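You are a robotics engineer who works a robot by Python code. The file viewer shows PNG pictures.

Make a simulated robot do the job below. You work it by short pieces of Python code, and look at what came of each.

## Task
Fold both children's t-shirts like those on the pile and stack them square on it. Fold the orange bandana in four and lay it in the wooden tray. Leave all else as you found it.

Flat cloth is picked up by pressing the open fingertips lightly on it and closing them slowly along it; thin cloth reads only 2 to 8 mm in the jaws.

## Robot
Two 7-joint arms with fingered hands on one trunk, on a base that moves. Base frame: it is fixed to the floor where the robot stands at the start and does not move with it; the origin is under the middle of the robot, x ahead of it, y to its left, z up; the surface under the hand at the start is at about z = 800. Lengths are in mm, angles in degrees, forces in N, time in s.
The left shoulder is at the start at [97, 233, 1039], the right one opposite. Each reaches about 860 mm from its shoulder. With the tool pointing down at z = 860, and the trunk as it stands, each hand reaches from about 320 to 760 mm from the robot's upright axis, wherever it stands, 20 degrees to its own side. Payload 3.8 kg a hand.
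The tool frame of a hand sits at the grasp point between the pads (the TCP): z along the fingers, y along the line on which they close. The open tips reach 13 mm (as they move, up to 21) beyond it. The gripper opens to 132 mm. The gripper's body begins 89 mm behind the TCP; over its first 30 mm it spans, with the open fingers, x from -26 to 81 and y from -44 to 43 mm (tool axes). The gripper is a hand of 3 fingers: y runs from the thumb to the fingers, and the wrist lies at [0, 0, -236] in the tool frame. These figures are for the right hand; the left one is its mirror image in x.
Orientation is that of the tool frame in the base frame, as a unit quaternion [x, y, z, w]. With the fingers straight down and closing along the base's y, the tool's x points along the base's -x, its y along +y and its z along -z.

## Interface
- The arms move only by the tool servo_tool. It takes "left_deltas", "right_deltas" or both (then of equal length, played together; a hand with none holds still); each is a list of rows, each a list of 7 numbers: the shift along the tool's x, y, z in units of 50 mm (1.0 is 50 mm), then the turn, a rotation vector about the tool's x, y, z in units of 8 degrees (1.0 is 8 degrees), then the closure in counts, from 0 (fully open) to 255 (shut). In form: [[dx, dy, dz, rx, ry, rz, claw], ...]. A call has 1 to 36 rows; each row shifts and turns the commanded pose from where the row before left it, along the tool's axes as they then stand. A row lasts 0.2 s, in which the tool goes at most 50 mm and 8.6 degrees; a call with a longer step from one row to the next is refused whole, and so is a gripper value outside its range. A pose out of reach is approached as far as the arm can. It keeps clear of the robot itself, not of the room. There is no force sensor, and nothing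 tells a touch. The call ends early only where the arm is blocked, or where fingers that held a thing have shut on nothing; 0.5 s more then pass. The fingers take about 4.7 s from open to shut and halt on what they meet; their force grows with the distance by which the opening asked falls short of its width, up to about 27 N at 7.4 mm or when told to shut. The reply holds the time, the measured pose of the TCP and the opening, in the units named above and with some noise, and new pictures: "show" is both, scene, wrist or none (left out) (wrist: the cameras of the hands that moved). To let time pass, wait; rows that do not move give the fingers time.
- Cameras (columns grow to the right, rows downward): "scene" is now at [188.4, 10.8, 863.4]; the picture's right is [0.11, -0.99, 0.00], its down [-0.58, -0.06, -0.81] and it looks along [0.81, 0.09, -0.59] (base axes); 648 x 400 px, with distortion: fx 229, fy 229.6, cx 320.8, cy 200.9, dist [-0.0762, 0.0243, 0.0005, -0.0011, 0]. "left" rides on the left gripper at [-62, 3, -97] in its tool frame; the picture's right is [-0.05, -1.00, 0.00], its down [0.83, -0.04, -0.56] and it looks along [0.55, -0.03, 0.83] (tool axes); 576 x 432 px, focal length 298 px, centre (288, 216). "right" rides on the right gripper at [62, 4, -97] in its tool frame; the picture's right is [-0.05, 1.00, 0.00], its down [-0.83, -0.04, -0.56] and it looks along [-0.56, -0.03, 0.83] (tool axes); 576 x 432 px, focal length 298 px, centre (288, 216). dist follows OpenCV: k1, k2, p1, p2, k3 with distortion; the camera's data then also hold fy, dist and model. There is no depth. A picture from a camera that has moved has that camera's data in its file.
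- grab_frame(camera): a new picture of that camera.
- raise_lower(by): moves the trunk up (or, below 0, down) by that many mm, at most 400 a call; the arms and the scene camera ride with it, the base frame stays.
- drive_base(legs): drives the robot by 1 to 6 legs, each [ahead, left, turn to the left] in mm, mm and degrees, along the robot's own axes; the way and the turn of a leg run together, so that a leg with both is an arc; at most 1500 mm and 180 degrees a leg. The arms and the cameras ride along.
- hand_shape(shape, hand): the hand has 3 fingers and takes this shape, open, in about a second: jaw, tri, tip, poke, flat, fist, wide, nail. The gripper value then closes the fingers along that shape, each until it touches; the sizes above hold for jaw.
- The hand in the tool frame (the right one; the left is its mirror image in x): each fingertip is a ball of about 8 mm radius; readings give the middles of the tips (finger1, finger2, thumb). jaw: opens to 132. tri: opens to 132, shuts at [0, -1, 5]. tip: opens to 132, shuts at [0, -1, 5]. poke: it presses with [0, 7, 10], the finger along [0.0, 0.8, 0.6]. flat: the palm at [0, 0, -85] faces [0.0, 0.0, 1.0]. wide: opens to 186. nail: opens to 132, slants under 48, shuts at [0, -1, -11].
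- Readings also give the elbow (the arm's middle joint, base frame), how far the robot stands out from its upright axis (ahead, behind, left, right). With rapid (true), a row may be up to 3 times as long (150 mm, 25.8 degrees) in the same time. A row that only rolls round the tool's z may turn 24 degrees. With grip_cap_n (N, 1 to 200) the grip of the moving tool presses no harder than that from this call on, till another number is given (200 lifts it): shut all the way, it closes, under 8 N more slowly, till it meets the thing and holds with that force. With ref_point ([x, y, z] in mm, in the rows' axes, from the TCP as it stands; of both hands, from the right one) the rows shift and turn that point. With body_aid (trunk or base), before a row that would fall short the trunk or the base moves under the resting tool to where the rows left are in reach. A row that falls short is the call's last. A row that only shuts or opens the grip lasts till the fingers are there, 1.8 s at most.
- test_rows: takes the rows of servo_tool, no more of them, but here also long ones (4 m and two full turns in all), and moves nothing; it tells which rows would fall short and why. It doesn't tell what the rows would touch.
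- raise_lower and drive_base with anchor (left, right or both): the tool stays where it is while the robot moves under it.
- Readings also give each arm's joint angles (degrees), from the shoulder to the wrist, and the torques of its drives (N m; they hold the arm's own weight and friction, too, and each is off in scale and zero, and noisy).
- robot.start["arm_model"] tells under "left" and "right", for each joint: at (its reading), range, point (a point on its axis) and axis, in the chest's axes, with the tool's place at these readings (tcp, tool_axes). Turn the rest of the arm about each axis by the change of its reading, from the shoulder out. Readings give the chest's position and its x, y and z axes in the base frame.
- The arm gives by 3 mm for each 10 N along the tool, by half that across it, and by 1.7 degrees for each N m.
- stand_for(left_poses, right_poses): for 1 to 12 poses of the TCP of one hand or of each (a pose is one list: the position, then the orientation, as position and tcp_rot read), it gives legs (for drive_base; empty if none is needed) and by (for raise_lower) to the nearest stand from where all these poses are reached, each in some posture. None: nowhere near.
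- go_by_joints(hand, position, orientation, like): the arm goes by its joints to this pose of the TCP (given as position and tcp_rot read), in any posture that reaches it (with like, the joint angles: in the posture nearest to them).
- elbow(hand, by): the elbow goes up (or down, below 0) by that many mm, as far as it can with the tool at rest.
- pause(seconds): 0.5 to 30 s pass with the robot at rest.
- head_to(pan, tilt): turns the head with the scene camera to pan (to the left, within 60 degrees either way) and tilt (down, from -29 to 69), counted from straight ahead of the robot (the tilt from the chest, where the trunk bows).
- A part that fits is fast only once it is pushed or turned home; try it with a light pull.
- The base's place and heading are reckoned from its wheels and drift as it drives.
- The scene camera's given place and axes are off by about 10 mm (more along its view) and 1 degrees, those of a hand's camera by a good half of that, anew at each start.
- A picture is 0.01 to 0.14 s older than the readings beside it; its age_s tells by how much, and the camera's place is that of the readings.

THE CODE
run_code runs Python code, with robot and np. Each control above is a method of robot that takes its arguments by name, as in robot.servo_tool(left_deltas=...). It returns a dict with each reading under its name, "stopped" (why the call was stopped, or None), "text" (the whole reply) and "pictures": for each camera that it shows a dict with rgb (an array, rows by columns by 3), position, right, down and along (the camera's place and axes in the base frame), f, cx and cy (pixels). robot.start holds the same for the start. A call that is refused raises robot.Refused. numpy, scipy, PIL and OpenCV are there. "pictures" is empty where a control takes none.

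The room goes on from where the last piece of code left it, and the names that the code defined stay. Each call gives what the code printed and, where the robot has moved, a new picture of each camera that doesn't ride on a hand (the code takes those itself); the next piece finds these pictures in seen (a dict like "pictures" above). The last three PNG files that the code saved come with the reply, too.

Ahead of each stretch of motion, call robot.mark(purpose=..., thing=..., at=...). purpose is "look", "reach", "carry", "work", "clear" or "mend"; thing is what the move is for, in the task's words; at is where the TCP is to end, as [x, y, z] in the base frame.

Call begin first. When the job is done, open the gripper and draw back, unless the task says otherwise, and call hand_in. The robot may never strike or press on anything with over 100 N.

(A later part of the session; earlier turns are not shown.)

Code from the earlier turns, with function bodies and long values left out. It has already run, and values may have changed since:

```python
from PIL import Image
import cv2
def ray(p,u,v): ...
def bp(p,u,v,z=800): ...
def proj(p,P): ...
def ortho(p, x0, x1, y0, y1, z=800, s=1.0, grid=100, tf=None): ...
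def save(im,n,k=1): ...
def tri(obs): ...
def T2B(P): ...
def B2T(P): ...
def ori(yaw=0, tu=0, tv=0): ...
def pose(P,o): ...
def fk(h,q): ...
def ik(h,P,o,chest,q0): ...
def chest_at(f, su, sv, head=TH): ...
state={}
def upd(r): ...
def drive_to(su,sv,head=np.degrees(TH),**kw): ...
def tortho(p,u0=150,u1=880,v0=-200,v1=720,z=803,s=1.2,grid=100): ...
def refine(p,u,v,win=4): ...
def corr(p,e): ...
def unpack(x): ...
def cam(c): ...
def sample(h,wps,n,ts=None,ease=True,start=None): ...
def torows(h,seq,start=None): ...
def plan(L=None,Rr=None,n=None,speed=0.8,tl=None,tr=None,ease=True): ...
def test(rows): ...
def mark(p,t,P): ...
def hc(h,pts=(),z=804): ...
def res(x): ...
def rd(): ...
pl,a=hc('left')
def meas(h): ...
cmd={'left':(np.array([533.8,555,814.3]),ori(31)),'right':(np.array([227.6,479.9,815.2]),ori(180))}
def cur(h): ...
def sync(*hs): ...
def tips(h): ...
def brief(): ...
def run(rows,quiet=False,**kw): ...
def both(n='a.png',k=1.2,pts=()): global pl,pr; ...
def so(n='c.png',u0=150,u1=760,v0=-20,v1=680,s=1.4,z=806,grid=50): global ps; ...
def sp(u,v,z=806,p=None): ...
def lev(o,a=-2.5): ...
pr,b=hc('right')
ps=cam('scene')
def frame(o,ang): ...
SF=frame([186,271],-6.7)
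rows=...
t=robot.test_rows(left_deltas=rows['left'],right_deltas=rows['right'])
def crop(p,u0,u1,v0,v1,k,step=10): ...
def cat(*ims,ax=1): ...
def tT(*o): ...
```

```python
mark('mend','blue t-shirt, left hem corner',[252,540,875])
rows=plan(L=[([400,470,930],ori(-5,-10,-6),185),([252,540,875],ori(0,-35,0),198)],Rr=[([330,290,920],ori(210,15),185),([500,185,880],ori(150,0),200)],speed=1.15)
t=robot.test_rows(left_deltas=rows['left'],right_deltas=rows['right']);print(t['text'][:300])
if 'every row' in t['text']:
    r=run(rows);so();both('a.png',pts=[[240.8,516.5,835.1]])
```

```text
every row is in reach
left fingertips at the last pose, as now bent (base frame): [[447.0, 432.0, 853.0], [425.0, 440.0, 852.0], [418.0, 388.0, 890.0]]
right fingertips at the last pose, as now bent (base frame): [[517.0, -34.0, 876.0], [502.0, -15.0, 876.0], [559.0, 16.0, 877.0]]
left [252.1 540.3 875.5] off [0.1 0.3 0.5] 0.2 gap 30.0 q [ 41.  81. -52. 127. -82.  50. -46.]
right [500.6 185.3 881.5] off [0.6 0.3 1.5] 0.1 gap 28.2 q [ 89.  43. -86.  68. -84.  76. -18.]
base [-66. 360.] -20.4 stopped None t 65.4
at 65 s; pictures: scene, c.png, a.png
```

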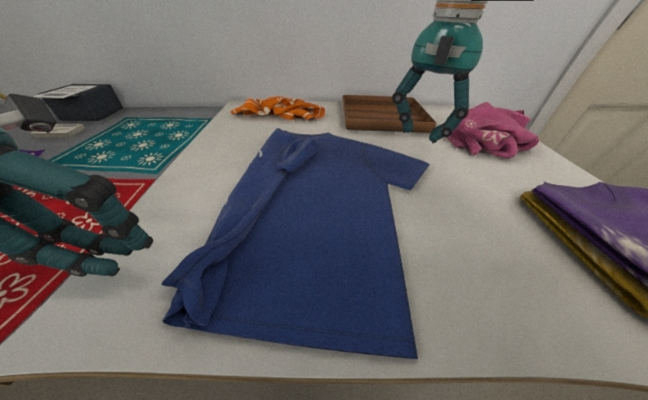

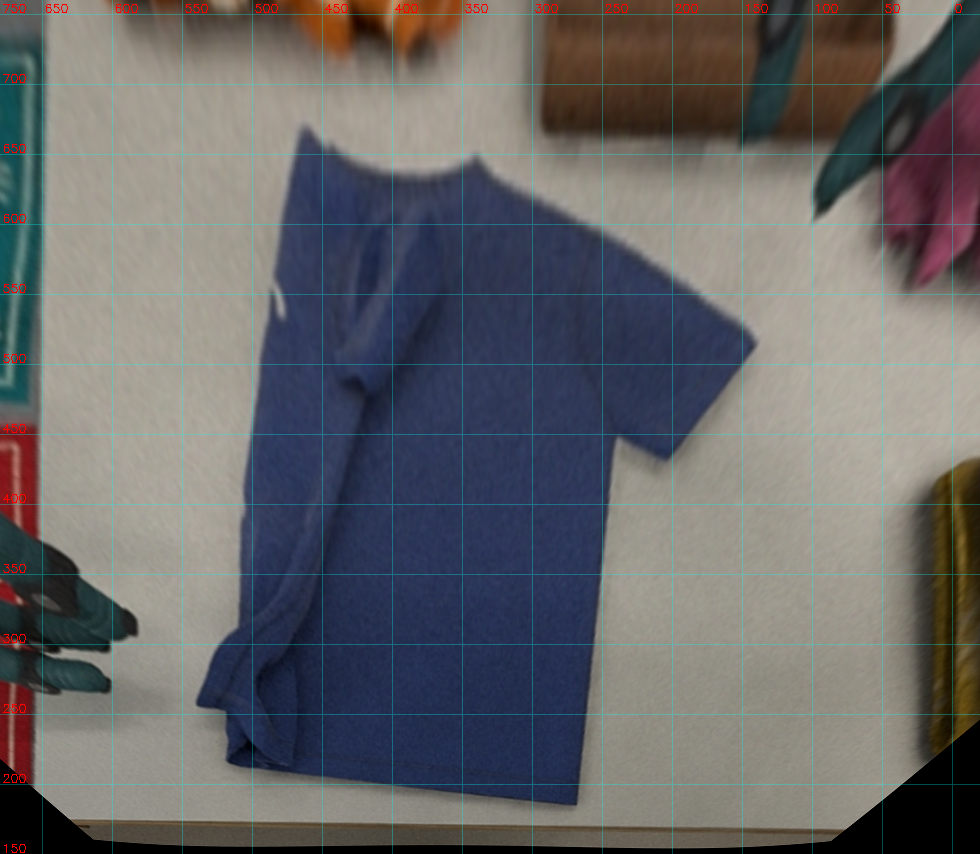

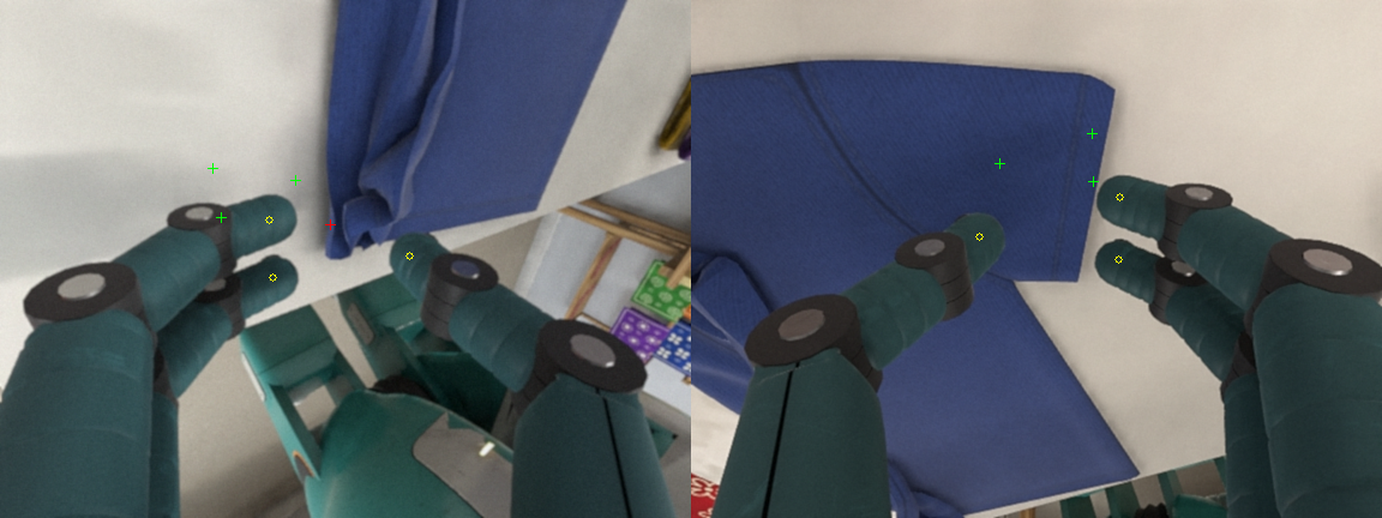

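```python
save(crop(pl,240,380,90,230,6),'a.png')
for z in(830,835,840): print(z,sp(289,194,z,pl),sp(287,172,z,pl),sp(300,155,z,pl),sp(325,180,z,pl))
print(sp(276,215,808,pl),sp(449,174,805,pl), sp(416,358,805))
```

```text
830 [230.2 502.7 830. ] [245.4 505.2 830. ] [254.1 496.7 830. ] [232.7 474.  830. ]
835 [233.7 506.5 835. ] [248.3 508.9 835. ] [256.7 500.7 835. ] [236.1 479.  835. ]
840 [237.2 510.4 840. ] [251.2 512.7 840. ] [259.2 504.8 840. ] [239.5 483.9 840. ]
[200.4 496.4 808. ] [173.7 242.1 805. ] [185.6 269.2 805. ]
at 65 s; pictures: a.png
```

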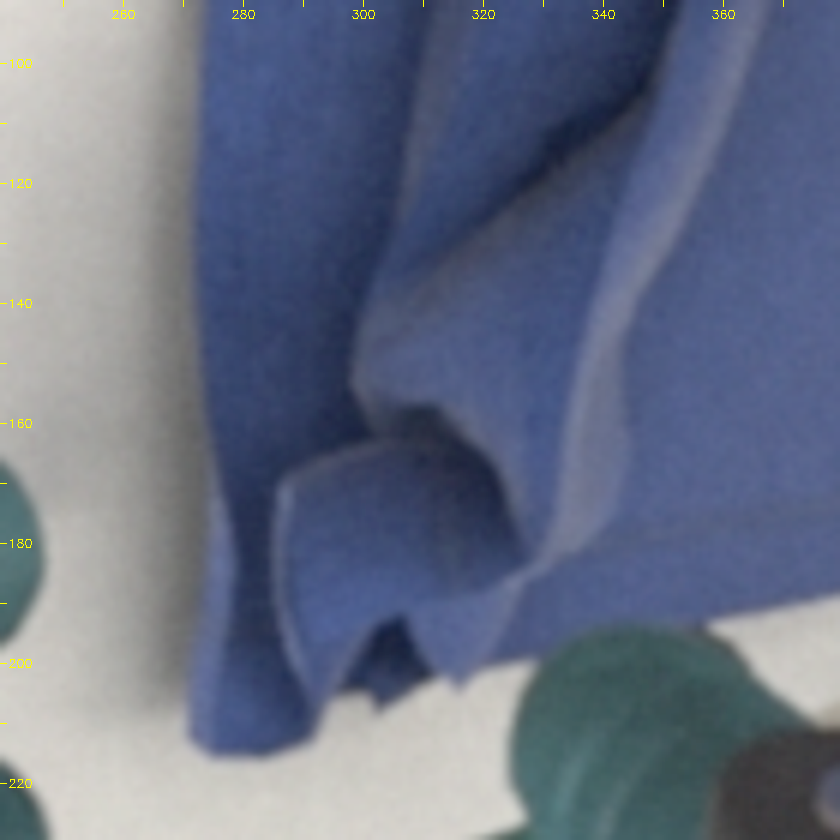

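```python
def overlay(p,pts,col=(255,255,0)):
    q=dict(p);im=p['rgb'].copy()
    for t in pts:
        u,v=proj(p,T2B(t));r=8*p['f']/np.linalg.norm(T2B(t)-p['position']);cv2.circle(im,(int(u*16),int(v*16)),int(r*16),col,1,cv2.LINE_AA,4)
    q['rgb']=im;return q
q=overlay(ps,list(tips('left'))+list(tips('right')))
save(cat(crop(q,60,220,200,340,5),crop(q,385,465,90,160,7)),'a.png')
print(tips('left'),tips('right'),pl['position'],B2T(pl['position']))
```

```text
[[263.9 556.7 859. ]
 [240.3 556.4 858. ]
 [251.8 517.1 885.6]] [[500.3 160.2 876.6]
 [478.9 170.6 876.4]
 [512.2 205.9 877.4]] [511.1 446.  956.1] [318.3 599.  956.1]
at 65 s; pictures: a.png
```

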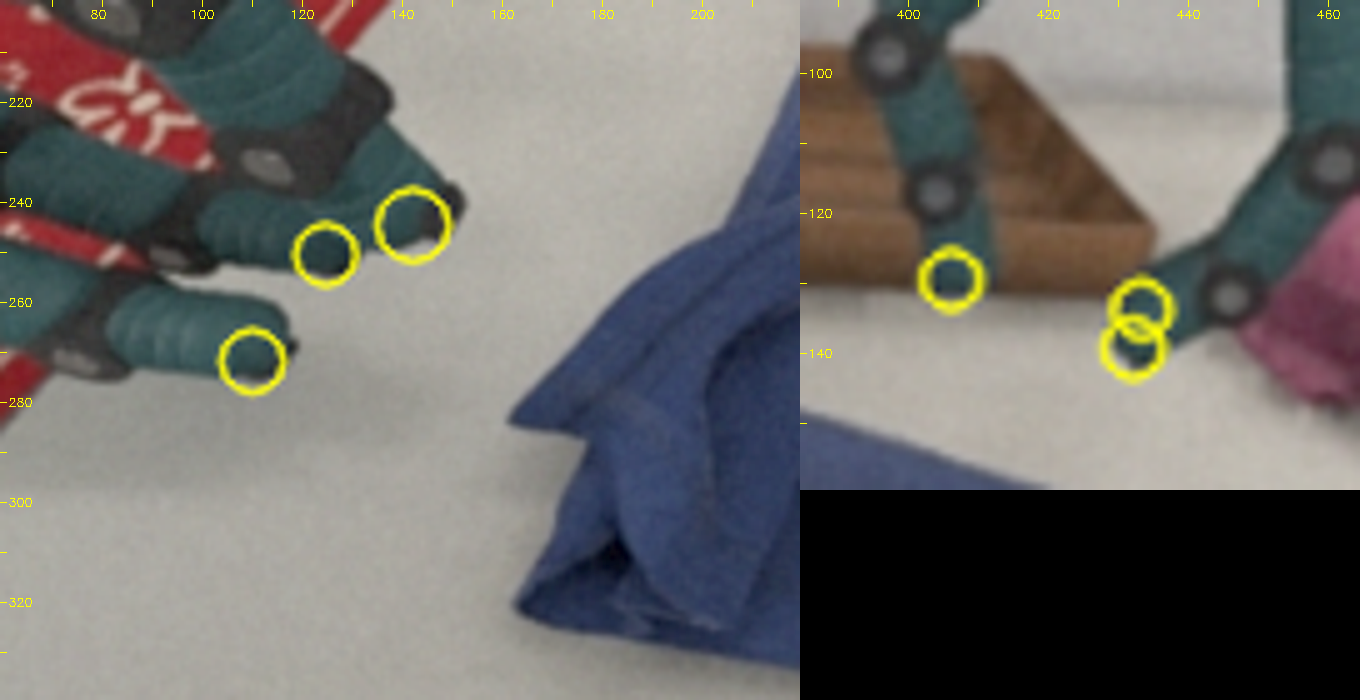

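```python
mark('mend','blue t-shirt, left hem corner',[246,503,840])
r=run(plan(L=[([246,517,858],None,200),([246,503,839],None,200)],n=5),quiet=True)
pl,a=hc('left')
r=run(plan(L=[([246,502,839],None,255)],n=6,ease=False),quiet=True);print(state['left_finger_gap'])
r=run(plan(L=[([236,515,860],ori(-3,-25)),([226,520,876],ori(-7,-8))],n=6))
pl,b=hc('left');ps=cam('scene');save(cat(a,b,crop(ps,120,280,200,345,3)),'a.png')
```

```text
8.1
left [225.5 520.2 875.6] off [-0.5  0.2 -0.4] 0.2 gap 5.7 q [  59.   65.  -62.  136. -105.   81.  -16.]
right [500.2 185.6 881.1] off [0.2 0.6 1.1] 0.3 gap 28.2 q [ 89.  43. -86.  68. -84.  76. -17.]
base [-66. 360.] -20.3 stopped None t 70.4
at 70 s; pictures: scene, a.png
```

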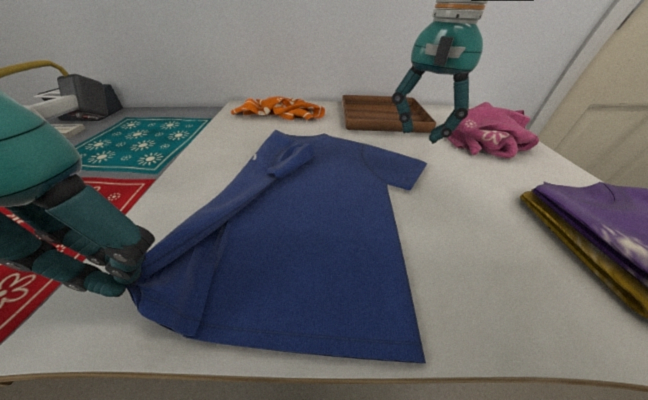

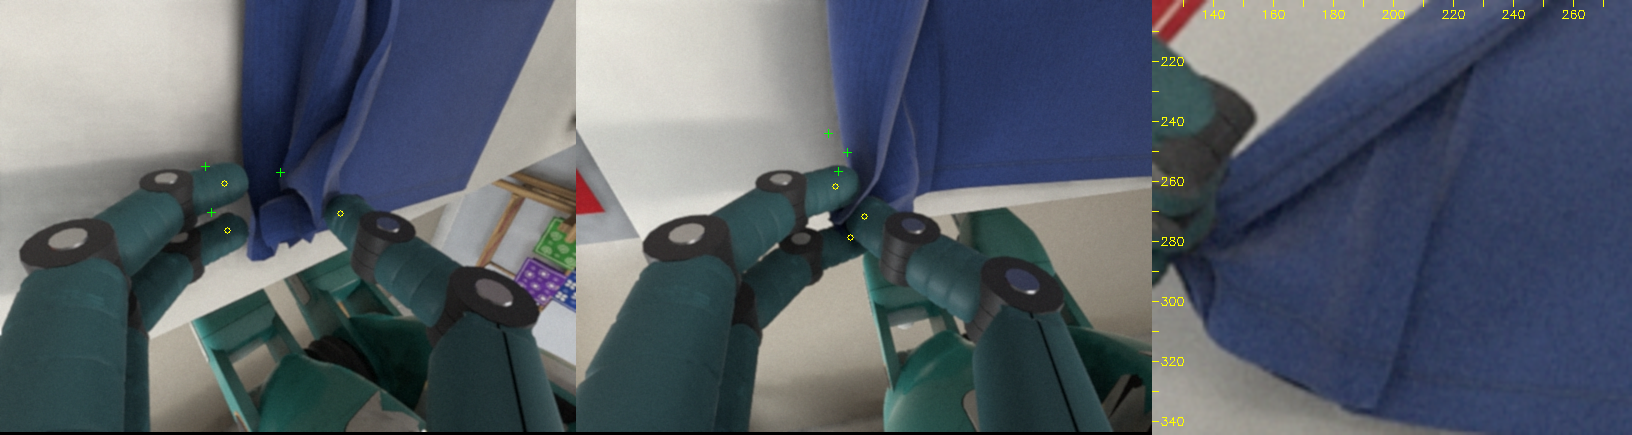

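```python
h0=sp(425,362);p0=sp(388,183);print(h0,p0)
ang=np.degrees(np.arctan2(p0[1]-h0[1],p0[0]-h0[0]));SF=frame(h0[:2],ang);print(ang)
dl=np.array([-6,-5,0])
mark('mend','blue t-shirt, left hem corner',SF(18,210,830))
rows=plan(L=[(SF(18,245,872)+dl,ori(-6,15)),(SF(18,220,852)+dl,ori(-6,35)),(SF(18,207,834)+dl,ori(-6,48))],n=10)
t=robot.test_rows(left_deltas=rows['left']);print(t['text'][:200])
if 'every row' in t['text']:
    r=run(rows);pl,a=hc('left');ps=cam('scene');save(cat(a,tortho(pl,170,400,380,580,z=810,s=2,grid=25)),'a.png');print([SF(a,257.5,0) for a in(0,150)])
```

```text
[181.9 262.2 806. ] [448.9 238.6 806. ]
-5.051218786324221
every row is in reach
left fingertips at the last pose, as now bent (base frame): [[378.0, 359.0, 837.0], [354.0, 364.0, 836.0], [362.0, 354.0, 832.0]]
left [212.  462.4 834.1] off [-0.1  0.6  0.1] 0.2 gap 2.1 q [  93.   11. -105.   99.  -87.  106.   12.]
right [500.1 185.6 880.3] off [0.1 0.6 0.3] 0.3 gap 28.2 q [ 89.  43. -86.  68. -84.  76. -17.]
base [-66. 360.] -20.3 stopped None t 73.0
[array([204.6, 518.7,   0. ]), array([354. , 505.5,   0. ])]
at 73 s; pictures: scene, a.png
```

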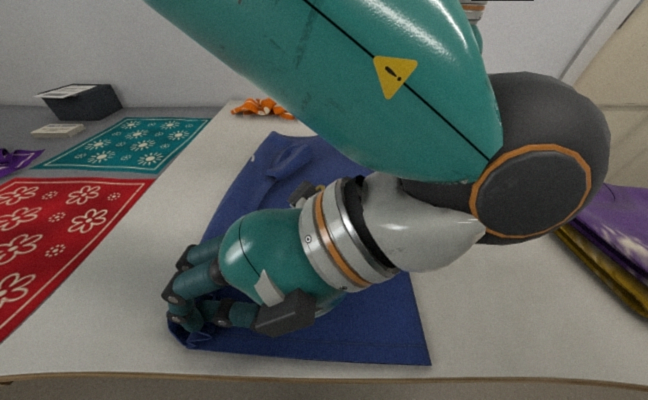

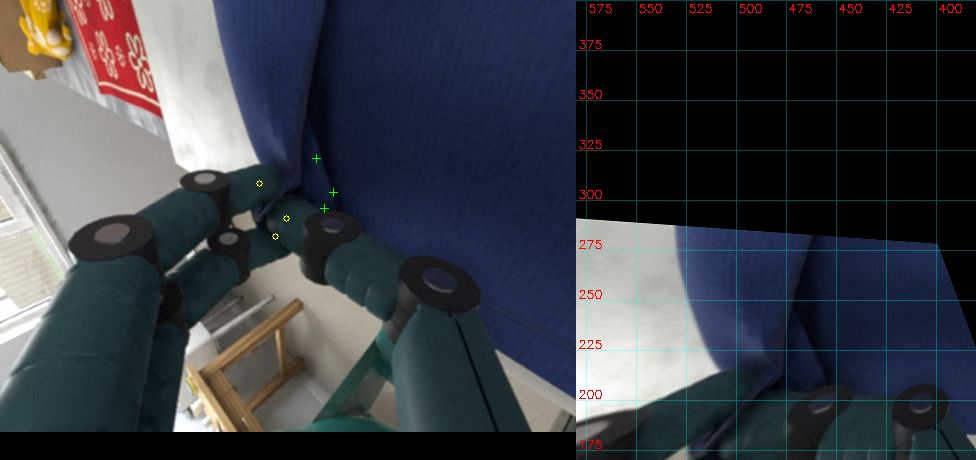

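```python
P,o=cmd['left']
mark('clear','blue t-shirt, left hem corner',[215,330,900])
rows=plan(L=[(P+[0,8,2],None,255),(P+[0,4,9],ori(-6,44),200),(P+[0,-25,30],ori(-6,35),195),([225,340,905],ori(-6,-10),195)],n=15,tl=[.12,.42,.6,1],ease=False)
r=run(rows);so();both('a.png')
```

```text
left [225.1 340.6 905.5] off [0.1 0.6 0.5] 0.2 gap 30.9 q [ 93.  38. -86. 124. -99.  68.  10.]
right [500.2 185.6 881.1] off [0.2 0.6 1.1] 0.1 gap 28.2 q [ 89.  43. -86.  68. -84.  76. -17.]
base [-66. 360.] -20.4 stopped None t 76.4
at 76 s; pictures: scene, c.png, a.png
```

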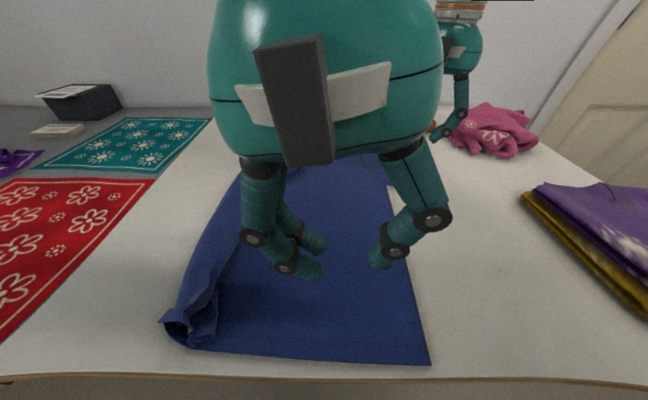

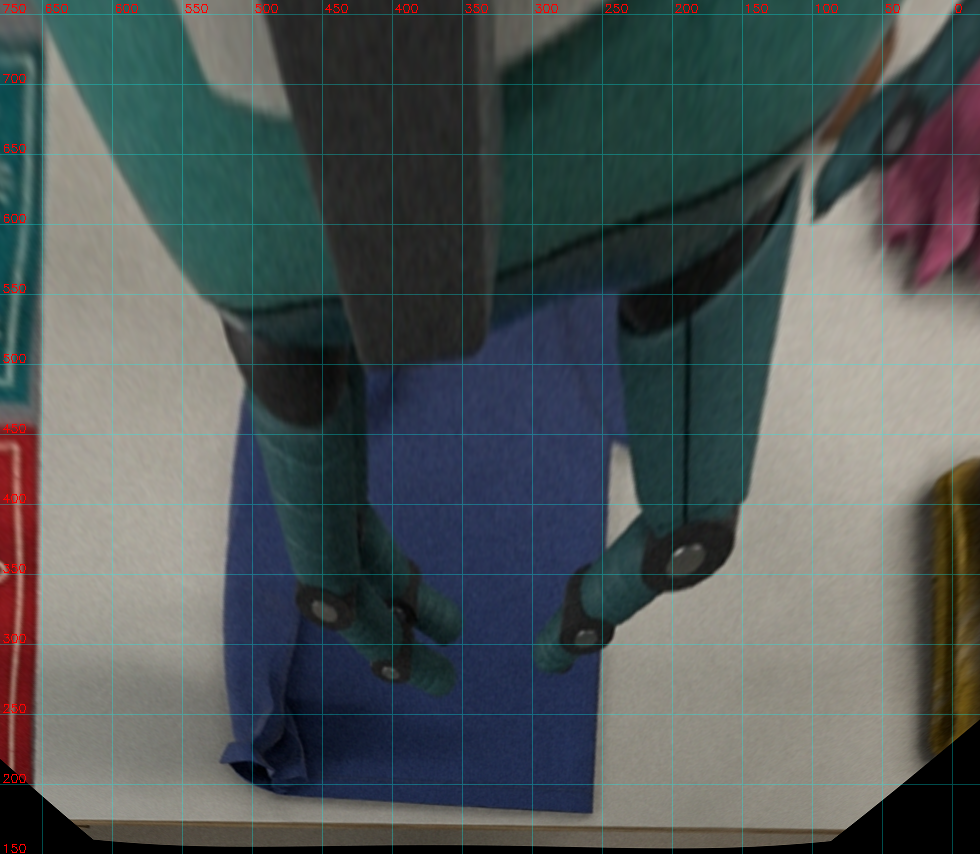

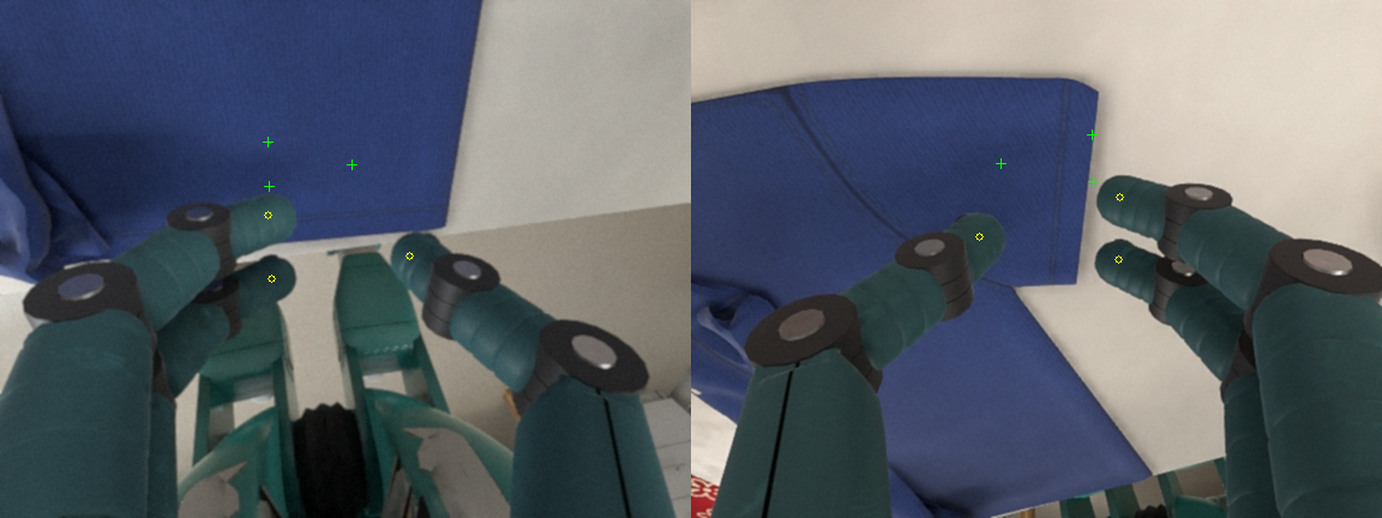

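```python
save(cat(crop(ps,145,250,250,360,7),crop(pl,0,120,70,250,4)),'a.png')
```

```text
at 76 s; pictures: a.png
```

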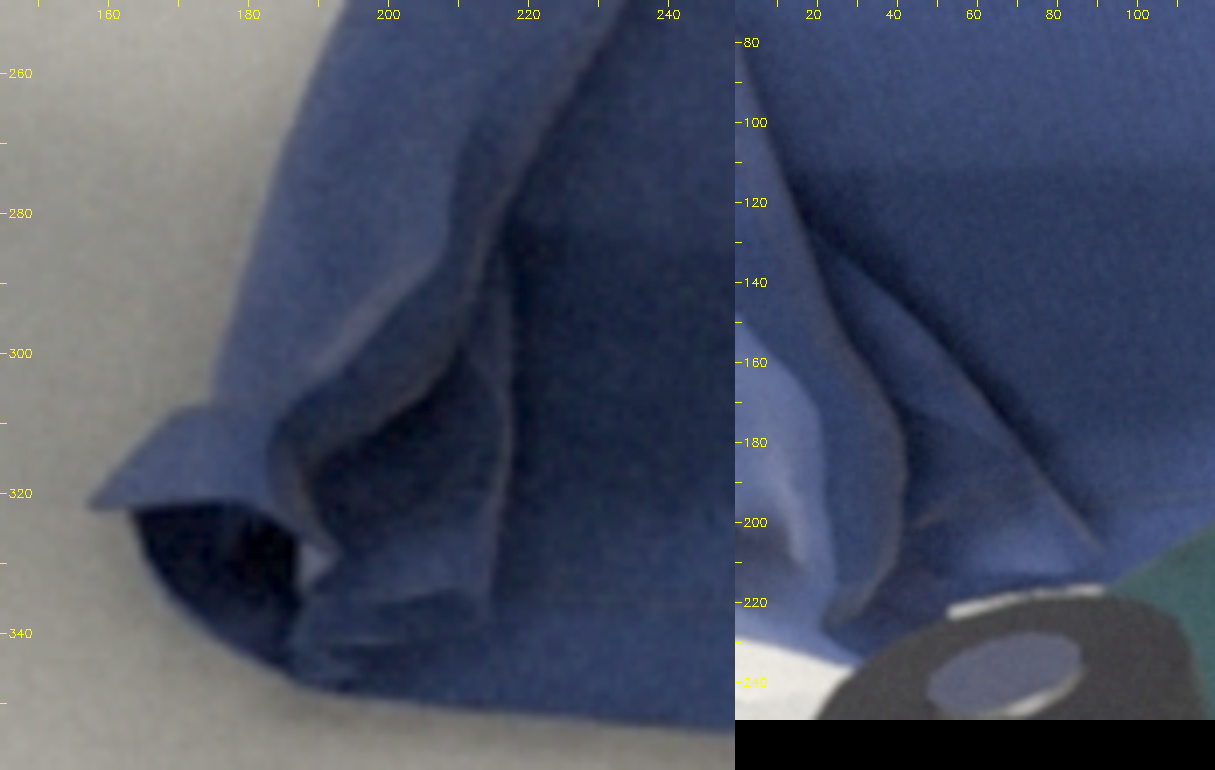

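```python
mark('work','blue t-shirt, smooth the left flap',[216,440,836])
r=run(plan(L=[([218,440,900],ori(-5,-20)),([216,476,872],)],n=6),quiet=True)
pl,a=hc('left')
r=run(plan(L=[([215,458,850],),([214,440,836],)],n=7))
pl,b=hc('left');ps=cam('scene');save(cat(a,b,crop(ps,130,290,220,365,3)),'a.png')
```

```text
left [213.9 440.4 836.2] off [-0.1  0.4  0.2] 0.3 gap 30.9 q [  75.   60.  -90.  134. -115.   54.   -2.]
right [500.2 185.6 881.1] off [0.2 0.6 1.1] 0.3 gap 28.2 q [ 89.  43. -86.  68. -84.  76. -17.]
base [-66. 360.] -20.4 stopped None t 80.0
at 80 s; pictures: scene, a.png
```

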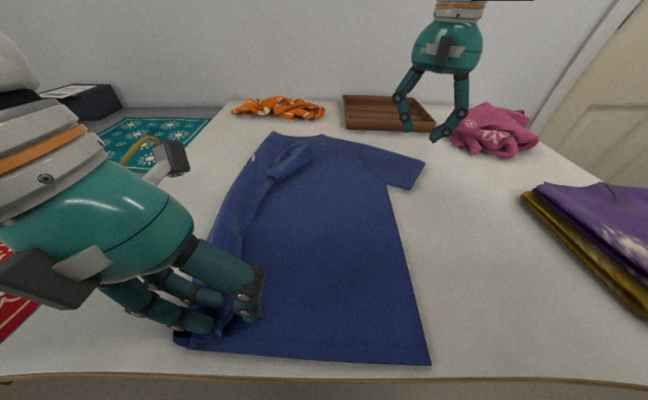

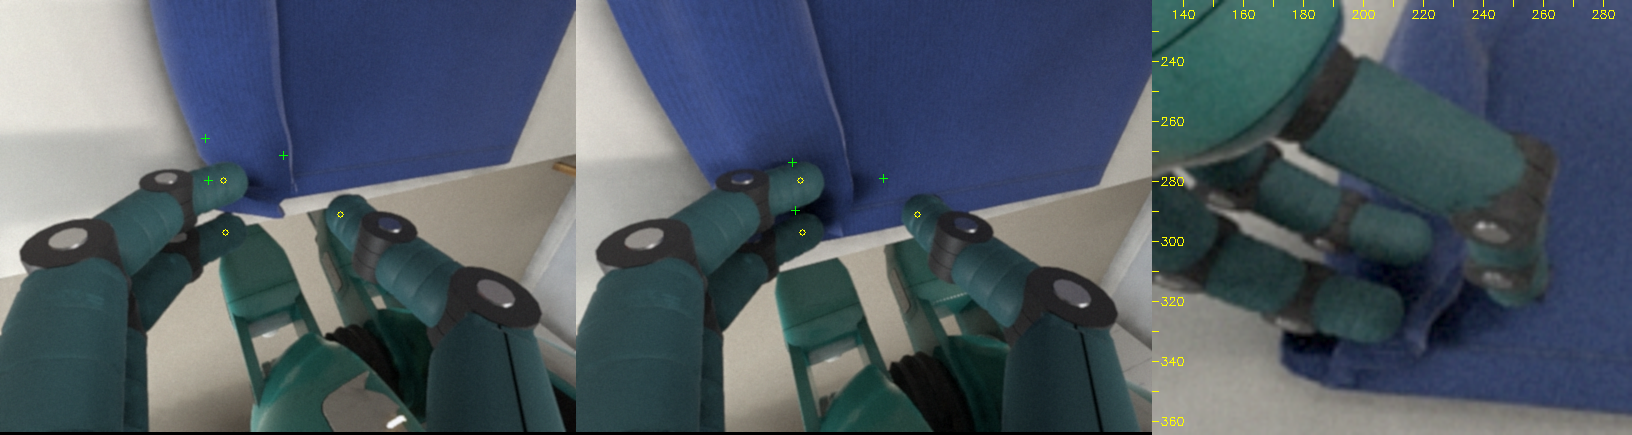

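```python
r=run(plan(L=[([214,438,829],)],n=3),quiet=True);rd()
mark('reach','blue t-shirt, right hem corner and sleeve',[206,274,850])
rows=plan(L=[([214,425,865],ori(-5,-15),200),([208,330,875],ori(-4,-4),205),([206,274,850],ori(-4,0),208)],Rr=[([505,182,850],ori(146),206)],speed=0.9)
t=robot.test_rows(left_deltas=rows['left'],right_deltas=rows['right']);print(t['text'][:300])
if 'every row' in t['text']:
    r=run(rows);so();both('a.png');print(state['left_fingertips'],state['right_fingertips'])
```

```text
l [214.2 439.1 830.6] tipz [5.9, 4.0, 4.3] gap 31.2 tq [10.6, 3.45, 4.7, 1.42, 0.08, -0.24, -0.01]
   r [500.  185.6 880.8] tipz [5.0, 5.1, 4.1] gap 28.2 tq [19.07, 4.25, 6.45, 0.09, -0.24, 0.02, -0.01]
every row is in reach
left fingertips at the last pose, as now bent (base frame): [[311.0, 199.0, 845.0], [289.0, 208.0, 846.0], [280.0, 160.0, 846.0]]
right fingertips at the last pose, as now bent (base frame): [[526.0, -32.0, 846.0], [512.0, -13.0, 846.0], [557.0, 4.0, 847.0]]
left [205.8 274.4 850.2] off [-0.2  0.4  0.2] 0.2 gap 25.2 q [  92.   16.  -89.  107. -100.   77.   16.]
right [505.3 182.9 851.3] off [0.3 0.9 1.3] 0.2 gap 24.9 q [ 86.  40. -87.  64. -85.  73. -15.]
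base [-66. 360.] -20.3 stopped None t 82.8
[[-11.1, 20.8, 4.6], [12.1, 21.9, 4.3], [0.3, -22.2, 3.7]] [[11.9, 21.4, 4.9], [-12.2, 20.3, 5.2], [0.4, -21.8, 3.5]]
at 83 s; pictures: scene, c.png, a.png
```

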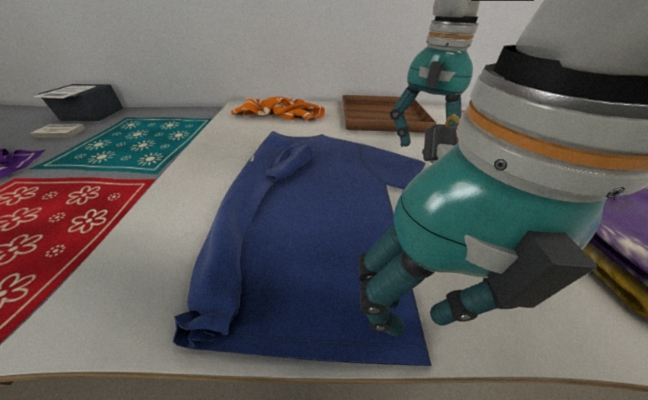

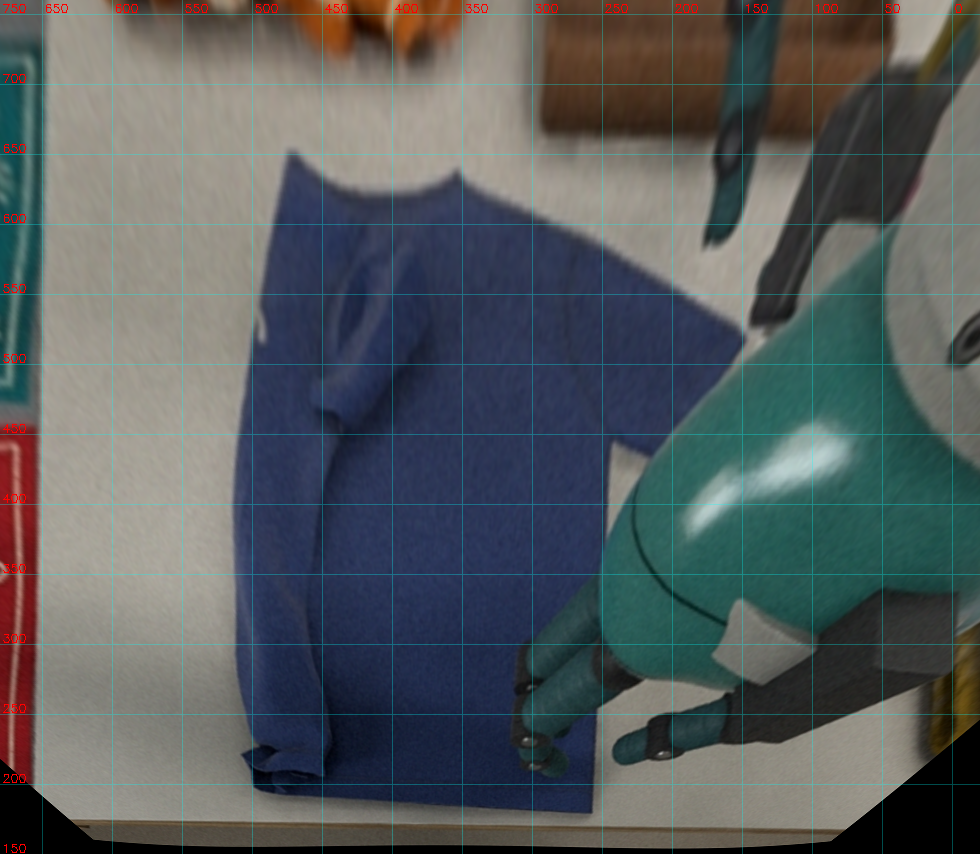

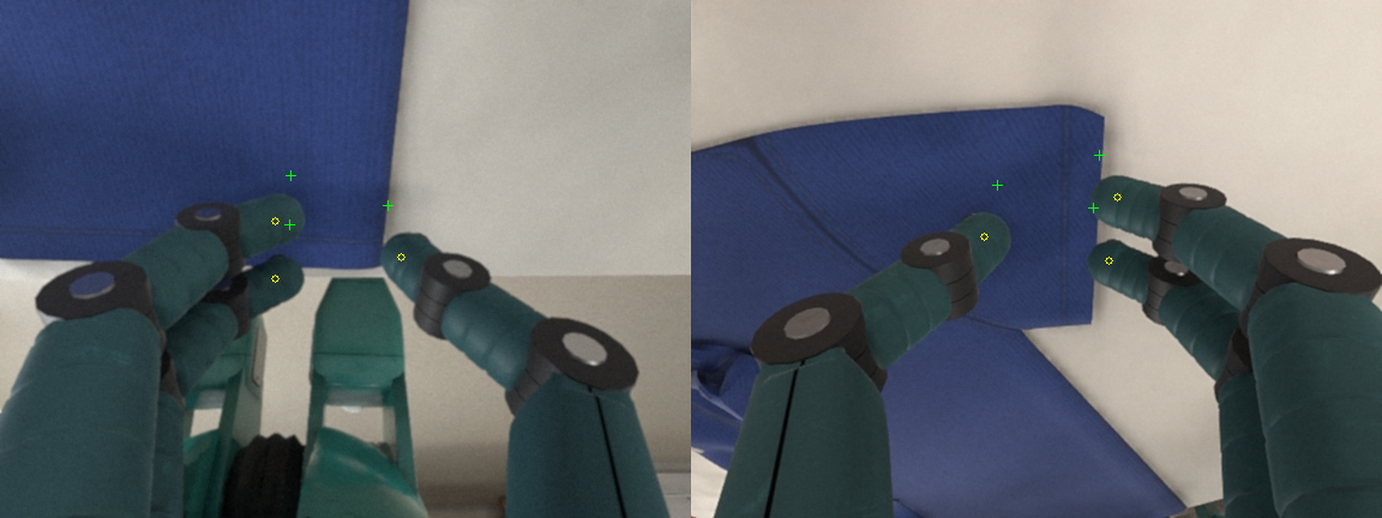

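```python
print(sp(318,221,807,pl),sp(339,0,807,pl),sp(344,97,805,pr),sp(333,268,805,pr))
def press(targets,want=2.8,n=5,maxd=9):
    # targets: hand -> (P (z = expected contact), o, claw). go down till the arm gives by `want`
    W={h:[(np.array(P)+[0,0,8],o,c),(np.array(P)-[0,0,want],)] for h,(P,o,c) in targets.items()}
    run(plan(L=W.get('left'),Rr=W.get('right'),n=n),quiet=True)
    for it in range(2):
        off={h:meas(h)[0][2]-cmd[h][0][2] for h in targets};print('press',{h:round(v,1) for h,v in off.items()},{h:round(meas(h)[0][2],1) for h in targets})
        need={h:want-v for h,v in off.items() if v<want-1.0 or v>want+2.5}
        if not need: break
        W={h:[(cmd[h][0]-[0,0,min(d+(1.0 if d>0 else 0),maxd)],)] for h,d in need.items()}
        run(plan(L=W.get('left'),Rr=W.get('right'),n=1),quiet=True)
def shut(shifts,n=9,dz=-1.5):
    W={h:[(cmd[h][0]+np.r_[s[:2],dz],None,255)] for h,s in shifts.items()}
    run(plan(L=W.get('left'),Rr=W.get('right'),n=n,ease=False),quiet=True);print('gaps',{h:state[h+'_finger_gap'] for h in shifts})
mark('work','blue t-shirt, pinch right side',[203,291,828])
nR=np.array([0.56,0.83,0])
press({'left':([203,279.5,818],lev(ori(-4),-1.5),208),'right':(np.array([505,182,817])+nR*3,lev(ori(146),-2),206)},want=3.2)
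both('a.png')
shut({'left':[0.8,12,0],'right':nR*12})
r=run(plan(L=[(cmd['left'][0]+[0,2,16],)],Rr=[(cmd['right'][0]+[0,2,18],)],n=3));both('b.png')
```

```text
[173.7 254.5 807. ] [277.8 250.3 807. ] [515.6 149.5 805. ] [426.7 209.9 805. ]
press {'left': np.float64(5.0), 'right': np.float64(3.2)} {'left': np.float64(819.8), 'right': np.float64(817.0)}
gaps {'left': 8.7, 'right': 4.5}
left [204.4 293.1 829.5] off [ 0.6 -0.4  0.2] 0.1 gap 7.8 q [  91.   17.  -91.  108. -102.   76.   17.]
right [514.  196.9 832.2] off [0.6 0.5 1.9] 0.1 gap 3.6 q [ 86.  34. -88.  55. -85.  74. -18.]
base [-66. 360.] -20.4 stopped None t 87.7
at 88 s; pictures: scene, a.png, b.png
```

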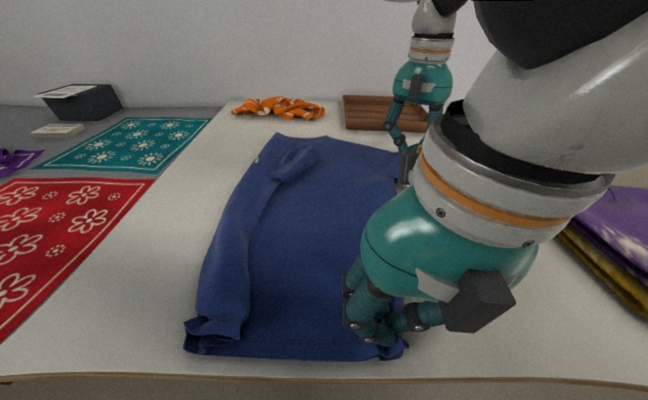

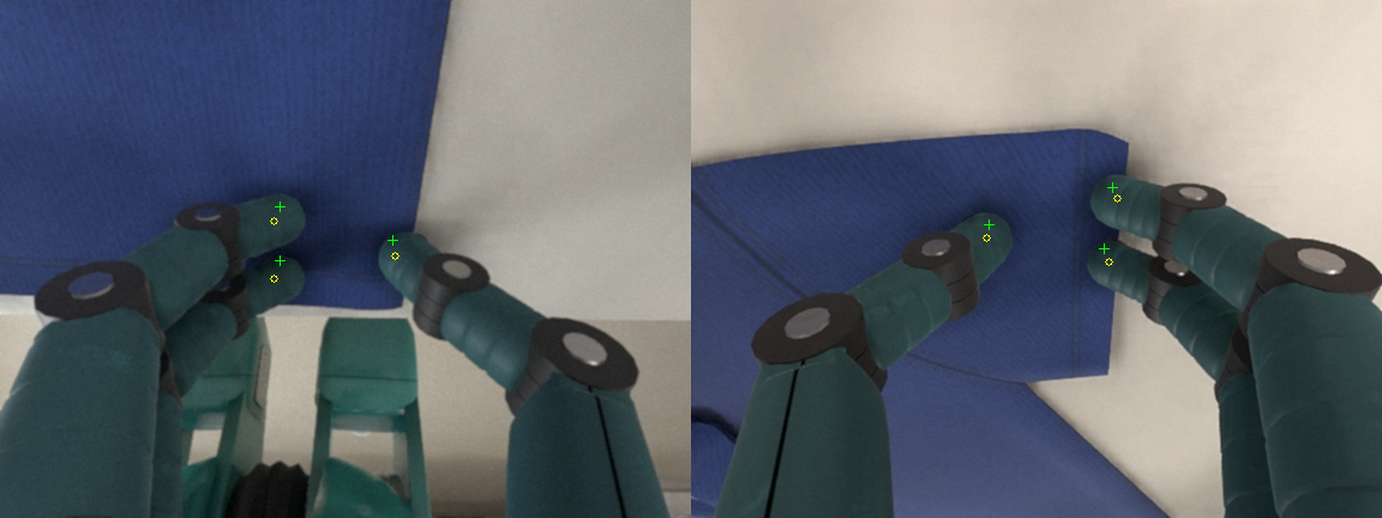

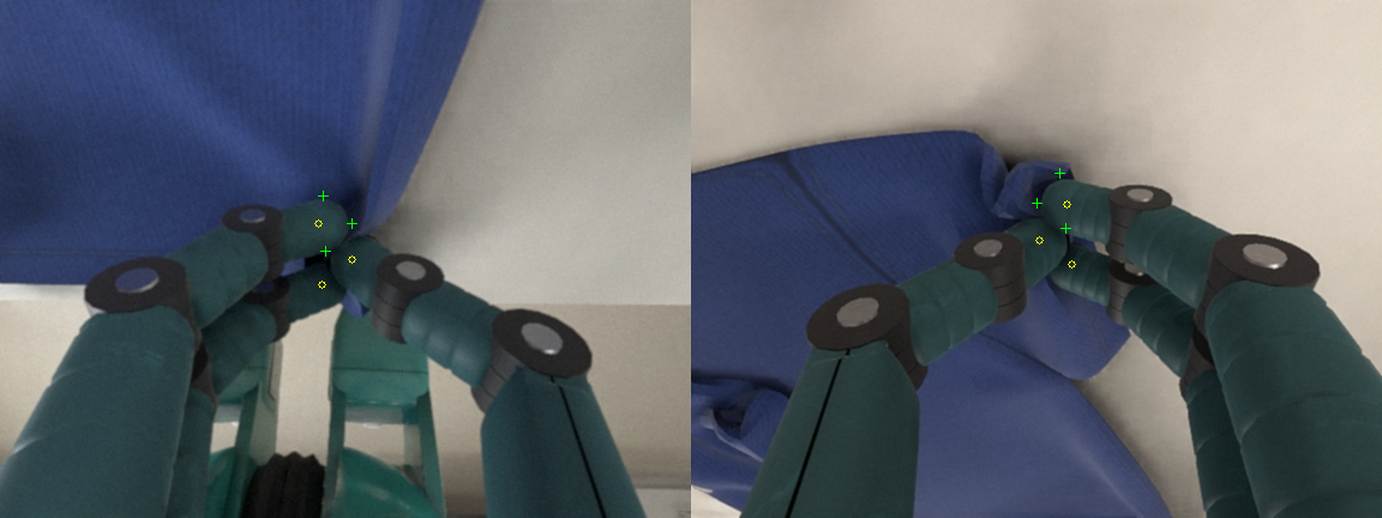

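```python
mark('work','blue t-shirt, fold right side in',[516,400,842])
rows=plan(Rr=[([515,232,885],ori(156,-4,-6)),([516,300,915],ori(176,-10,-14)),([517,365,890],ori(194,-16,-19)),([518,402,843],ori(206,-22,-21))],
 L=[([204,300,848],ori(-4,-12)),([204,318,858],ori(-4,-28)),([203,338,852],ori(-4,-43)),([202,350,840],ori(-4,-55))],n=18,tl=[.25,.5,.75,1],tr=[.25,.5,.75,1])
t=robot.test_rows(left_deltas=rows['left'],right_deltas=rows['right']);print(t['text'][:300])
if 'every row' in t['text']:
    r=run(rows);so();both('a.png')
```

```text
every row is in reach
left fingertips at the last pose, as now bent (base frame): [[326.0, 252.0, 833.0], [304.0, 261.0, 834.0], [313.0, 253.0, 844.0]]
right fingertips at the last pose, as now bent (base frame): [[640.0, 186.0, 846.0], [617.0, 181.0, 842.0], [628.0, 194.0, 841.0]]
left [202.4 350.7 840.2] off [0.4 0.7 0.2] 0.2 gap 7.8 q [  62.   58.  -93.  127. -124.   14.   -6.]
right [518.2 402.1 844.5] off [0.2 0.1 1.5] 0.3 gap 3.3 q [  95.   -8. -100.   25. -103.   77.  -57.]
base [-66. 360.] -20.4 stopped None t 91.7
at 92 s; pictures: scene, c.png, a.png
```

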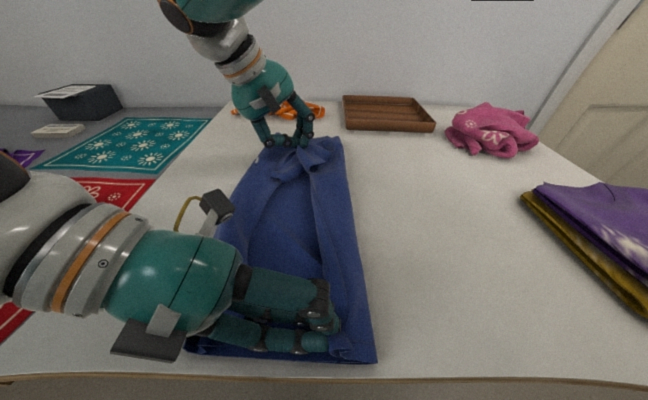

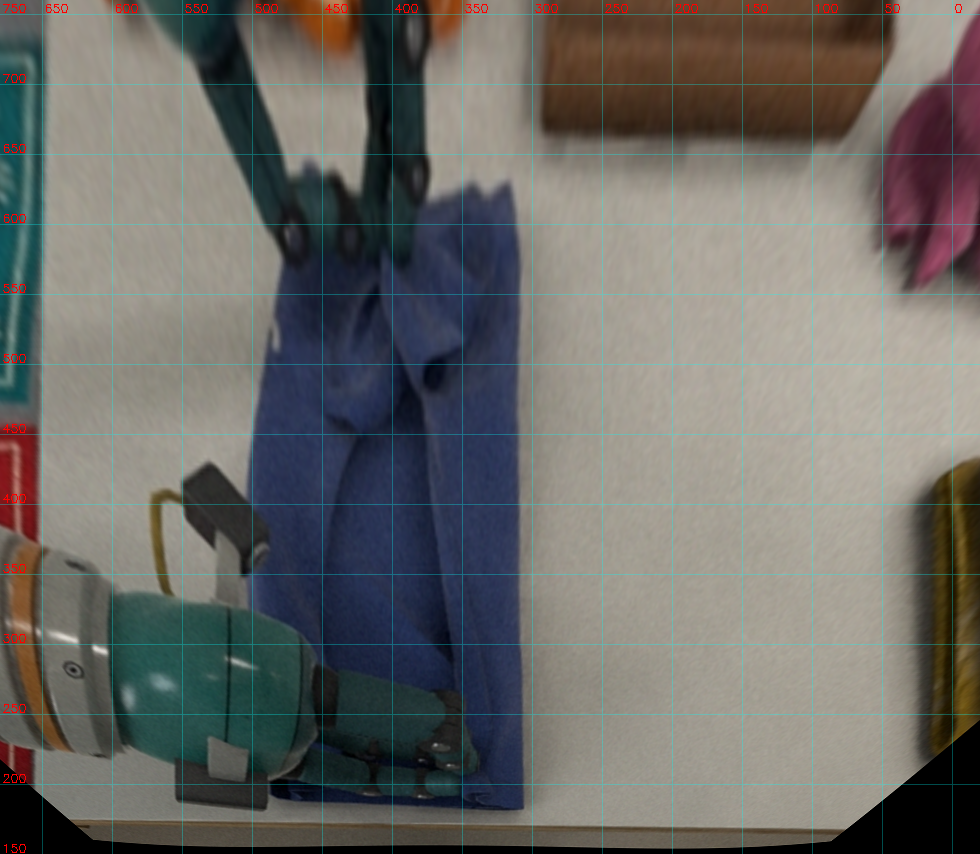

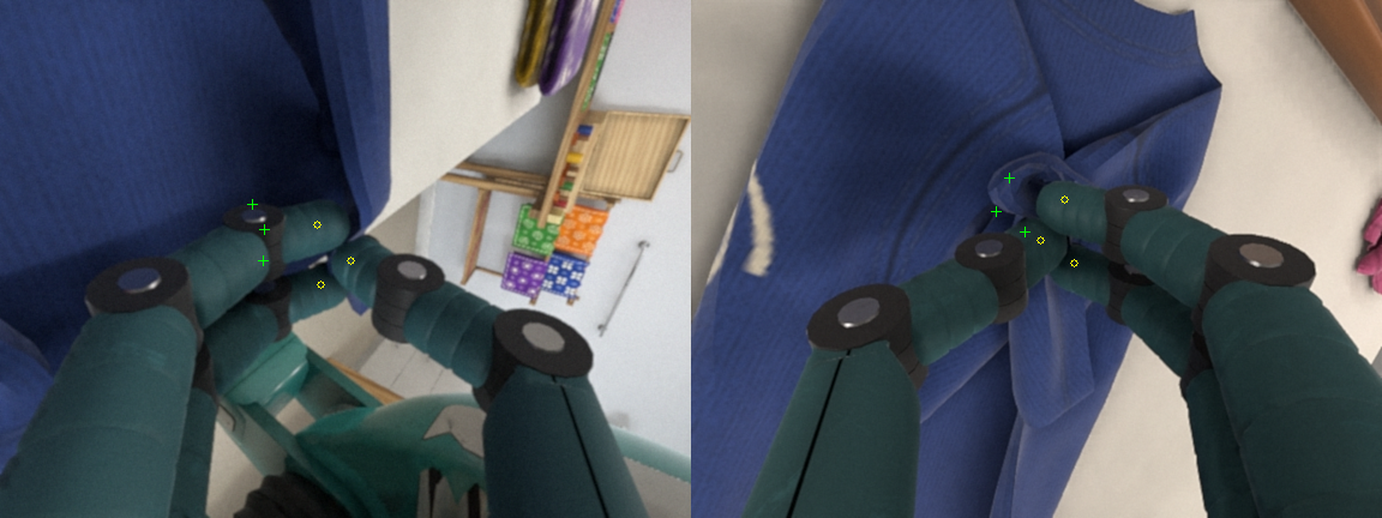

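```python
PL,oL=cmd['left'];PR,oR=cmd['right']
mark('clear','blue t-shirt, right flap',[230,500,900])
rows=plan(L=[(PL+[0,10,3],None,205),(PL+[0,40,8],ori(-4,-45),200),([235,490,900],ori(40,-20),190)],
  Rr=[(PR+[0,10,3],None,195),(PR+[0,35,12],None,190),([400,270,930],ori(160,5,-5),190)],n=20,tl=[.3,.45,1],tr=[.3,.45,1],ease=False)
t=robot.test_rows(left_deltas=rows['left'],right_deltas=rows['right']);print(t['text'][:300])
if 'every row' in t['text']:
    r=run(rows);so();both('a.png')
```

```text
right hand would fall short: row 7, 8, 9 (row 7: the arm is stretched; short by 9.0 mm and 0.0 degrees; another posture of the arm reaches the last pose; with body_aid the robot looks for a place from which the rows are in reach)
left fingertips at the last pose, as now bent (base frame): [[403.0, 3
at 92 s; pictures: scene
```

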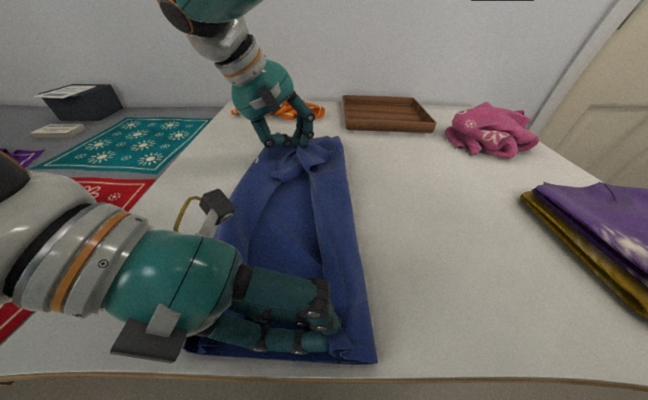

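```python
def go(rows,force=False,**kw):
    n=len(next(iter(rows.values())))
    if n<=36: t=robot.test_rows(**{h+'_deltas':v for h,v in rows.items()})
    else: t=test(rows)
    if 'every row' not in t['text'] and not force:
        print('NOT RUN:',t['text'].split('fingertips at')[0][:600]);raise SystemExit
    return run(rows,**kw)
rows=plan(L=[(PL+[0,10,3],None,205),(PL+[0,40,8],ori(-4,-45),200),([235,490,900],ori(40,-20),190)],
  Rr=[(PR+[0,8,3],ori(206,-18,-23),195),(PR+[-4,22,28],ori(204,-10,-24),190),([400,270,930],ori(160,5,-5),190)],n=20,tl=[.3,.45,1],tr=[.3,.45,1],ease=False)
r=go(rows);so();both('a.png')
```

```text
left [236.1 490.9 900.1] off [1.1 0.9 0.1] 0.4 gap 32.7 q [ 80.  74. -86. 136. -96.  54.  29.]
right [400.  270.8 931.4] off [0.  0.8 1.4] 0.2 gap 32.4 q [ 94.  50. -85. 102. -89.  71.   2.]
base [-66. 360.] -20.3 stopped None t 96.3
at 96 s; pictures: scene, c.png, a.png
```

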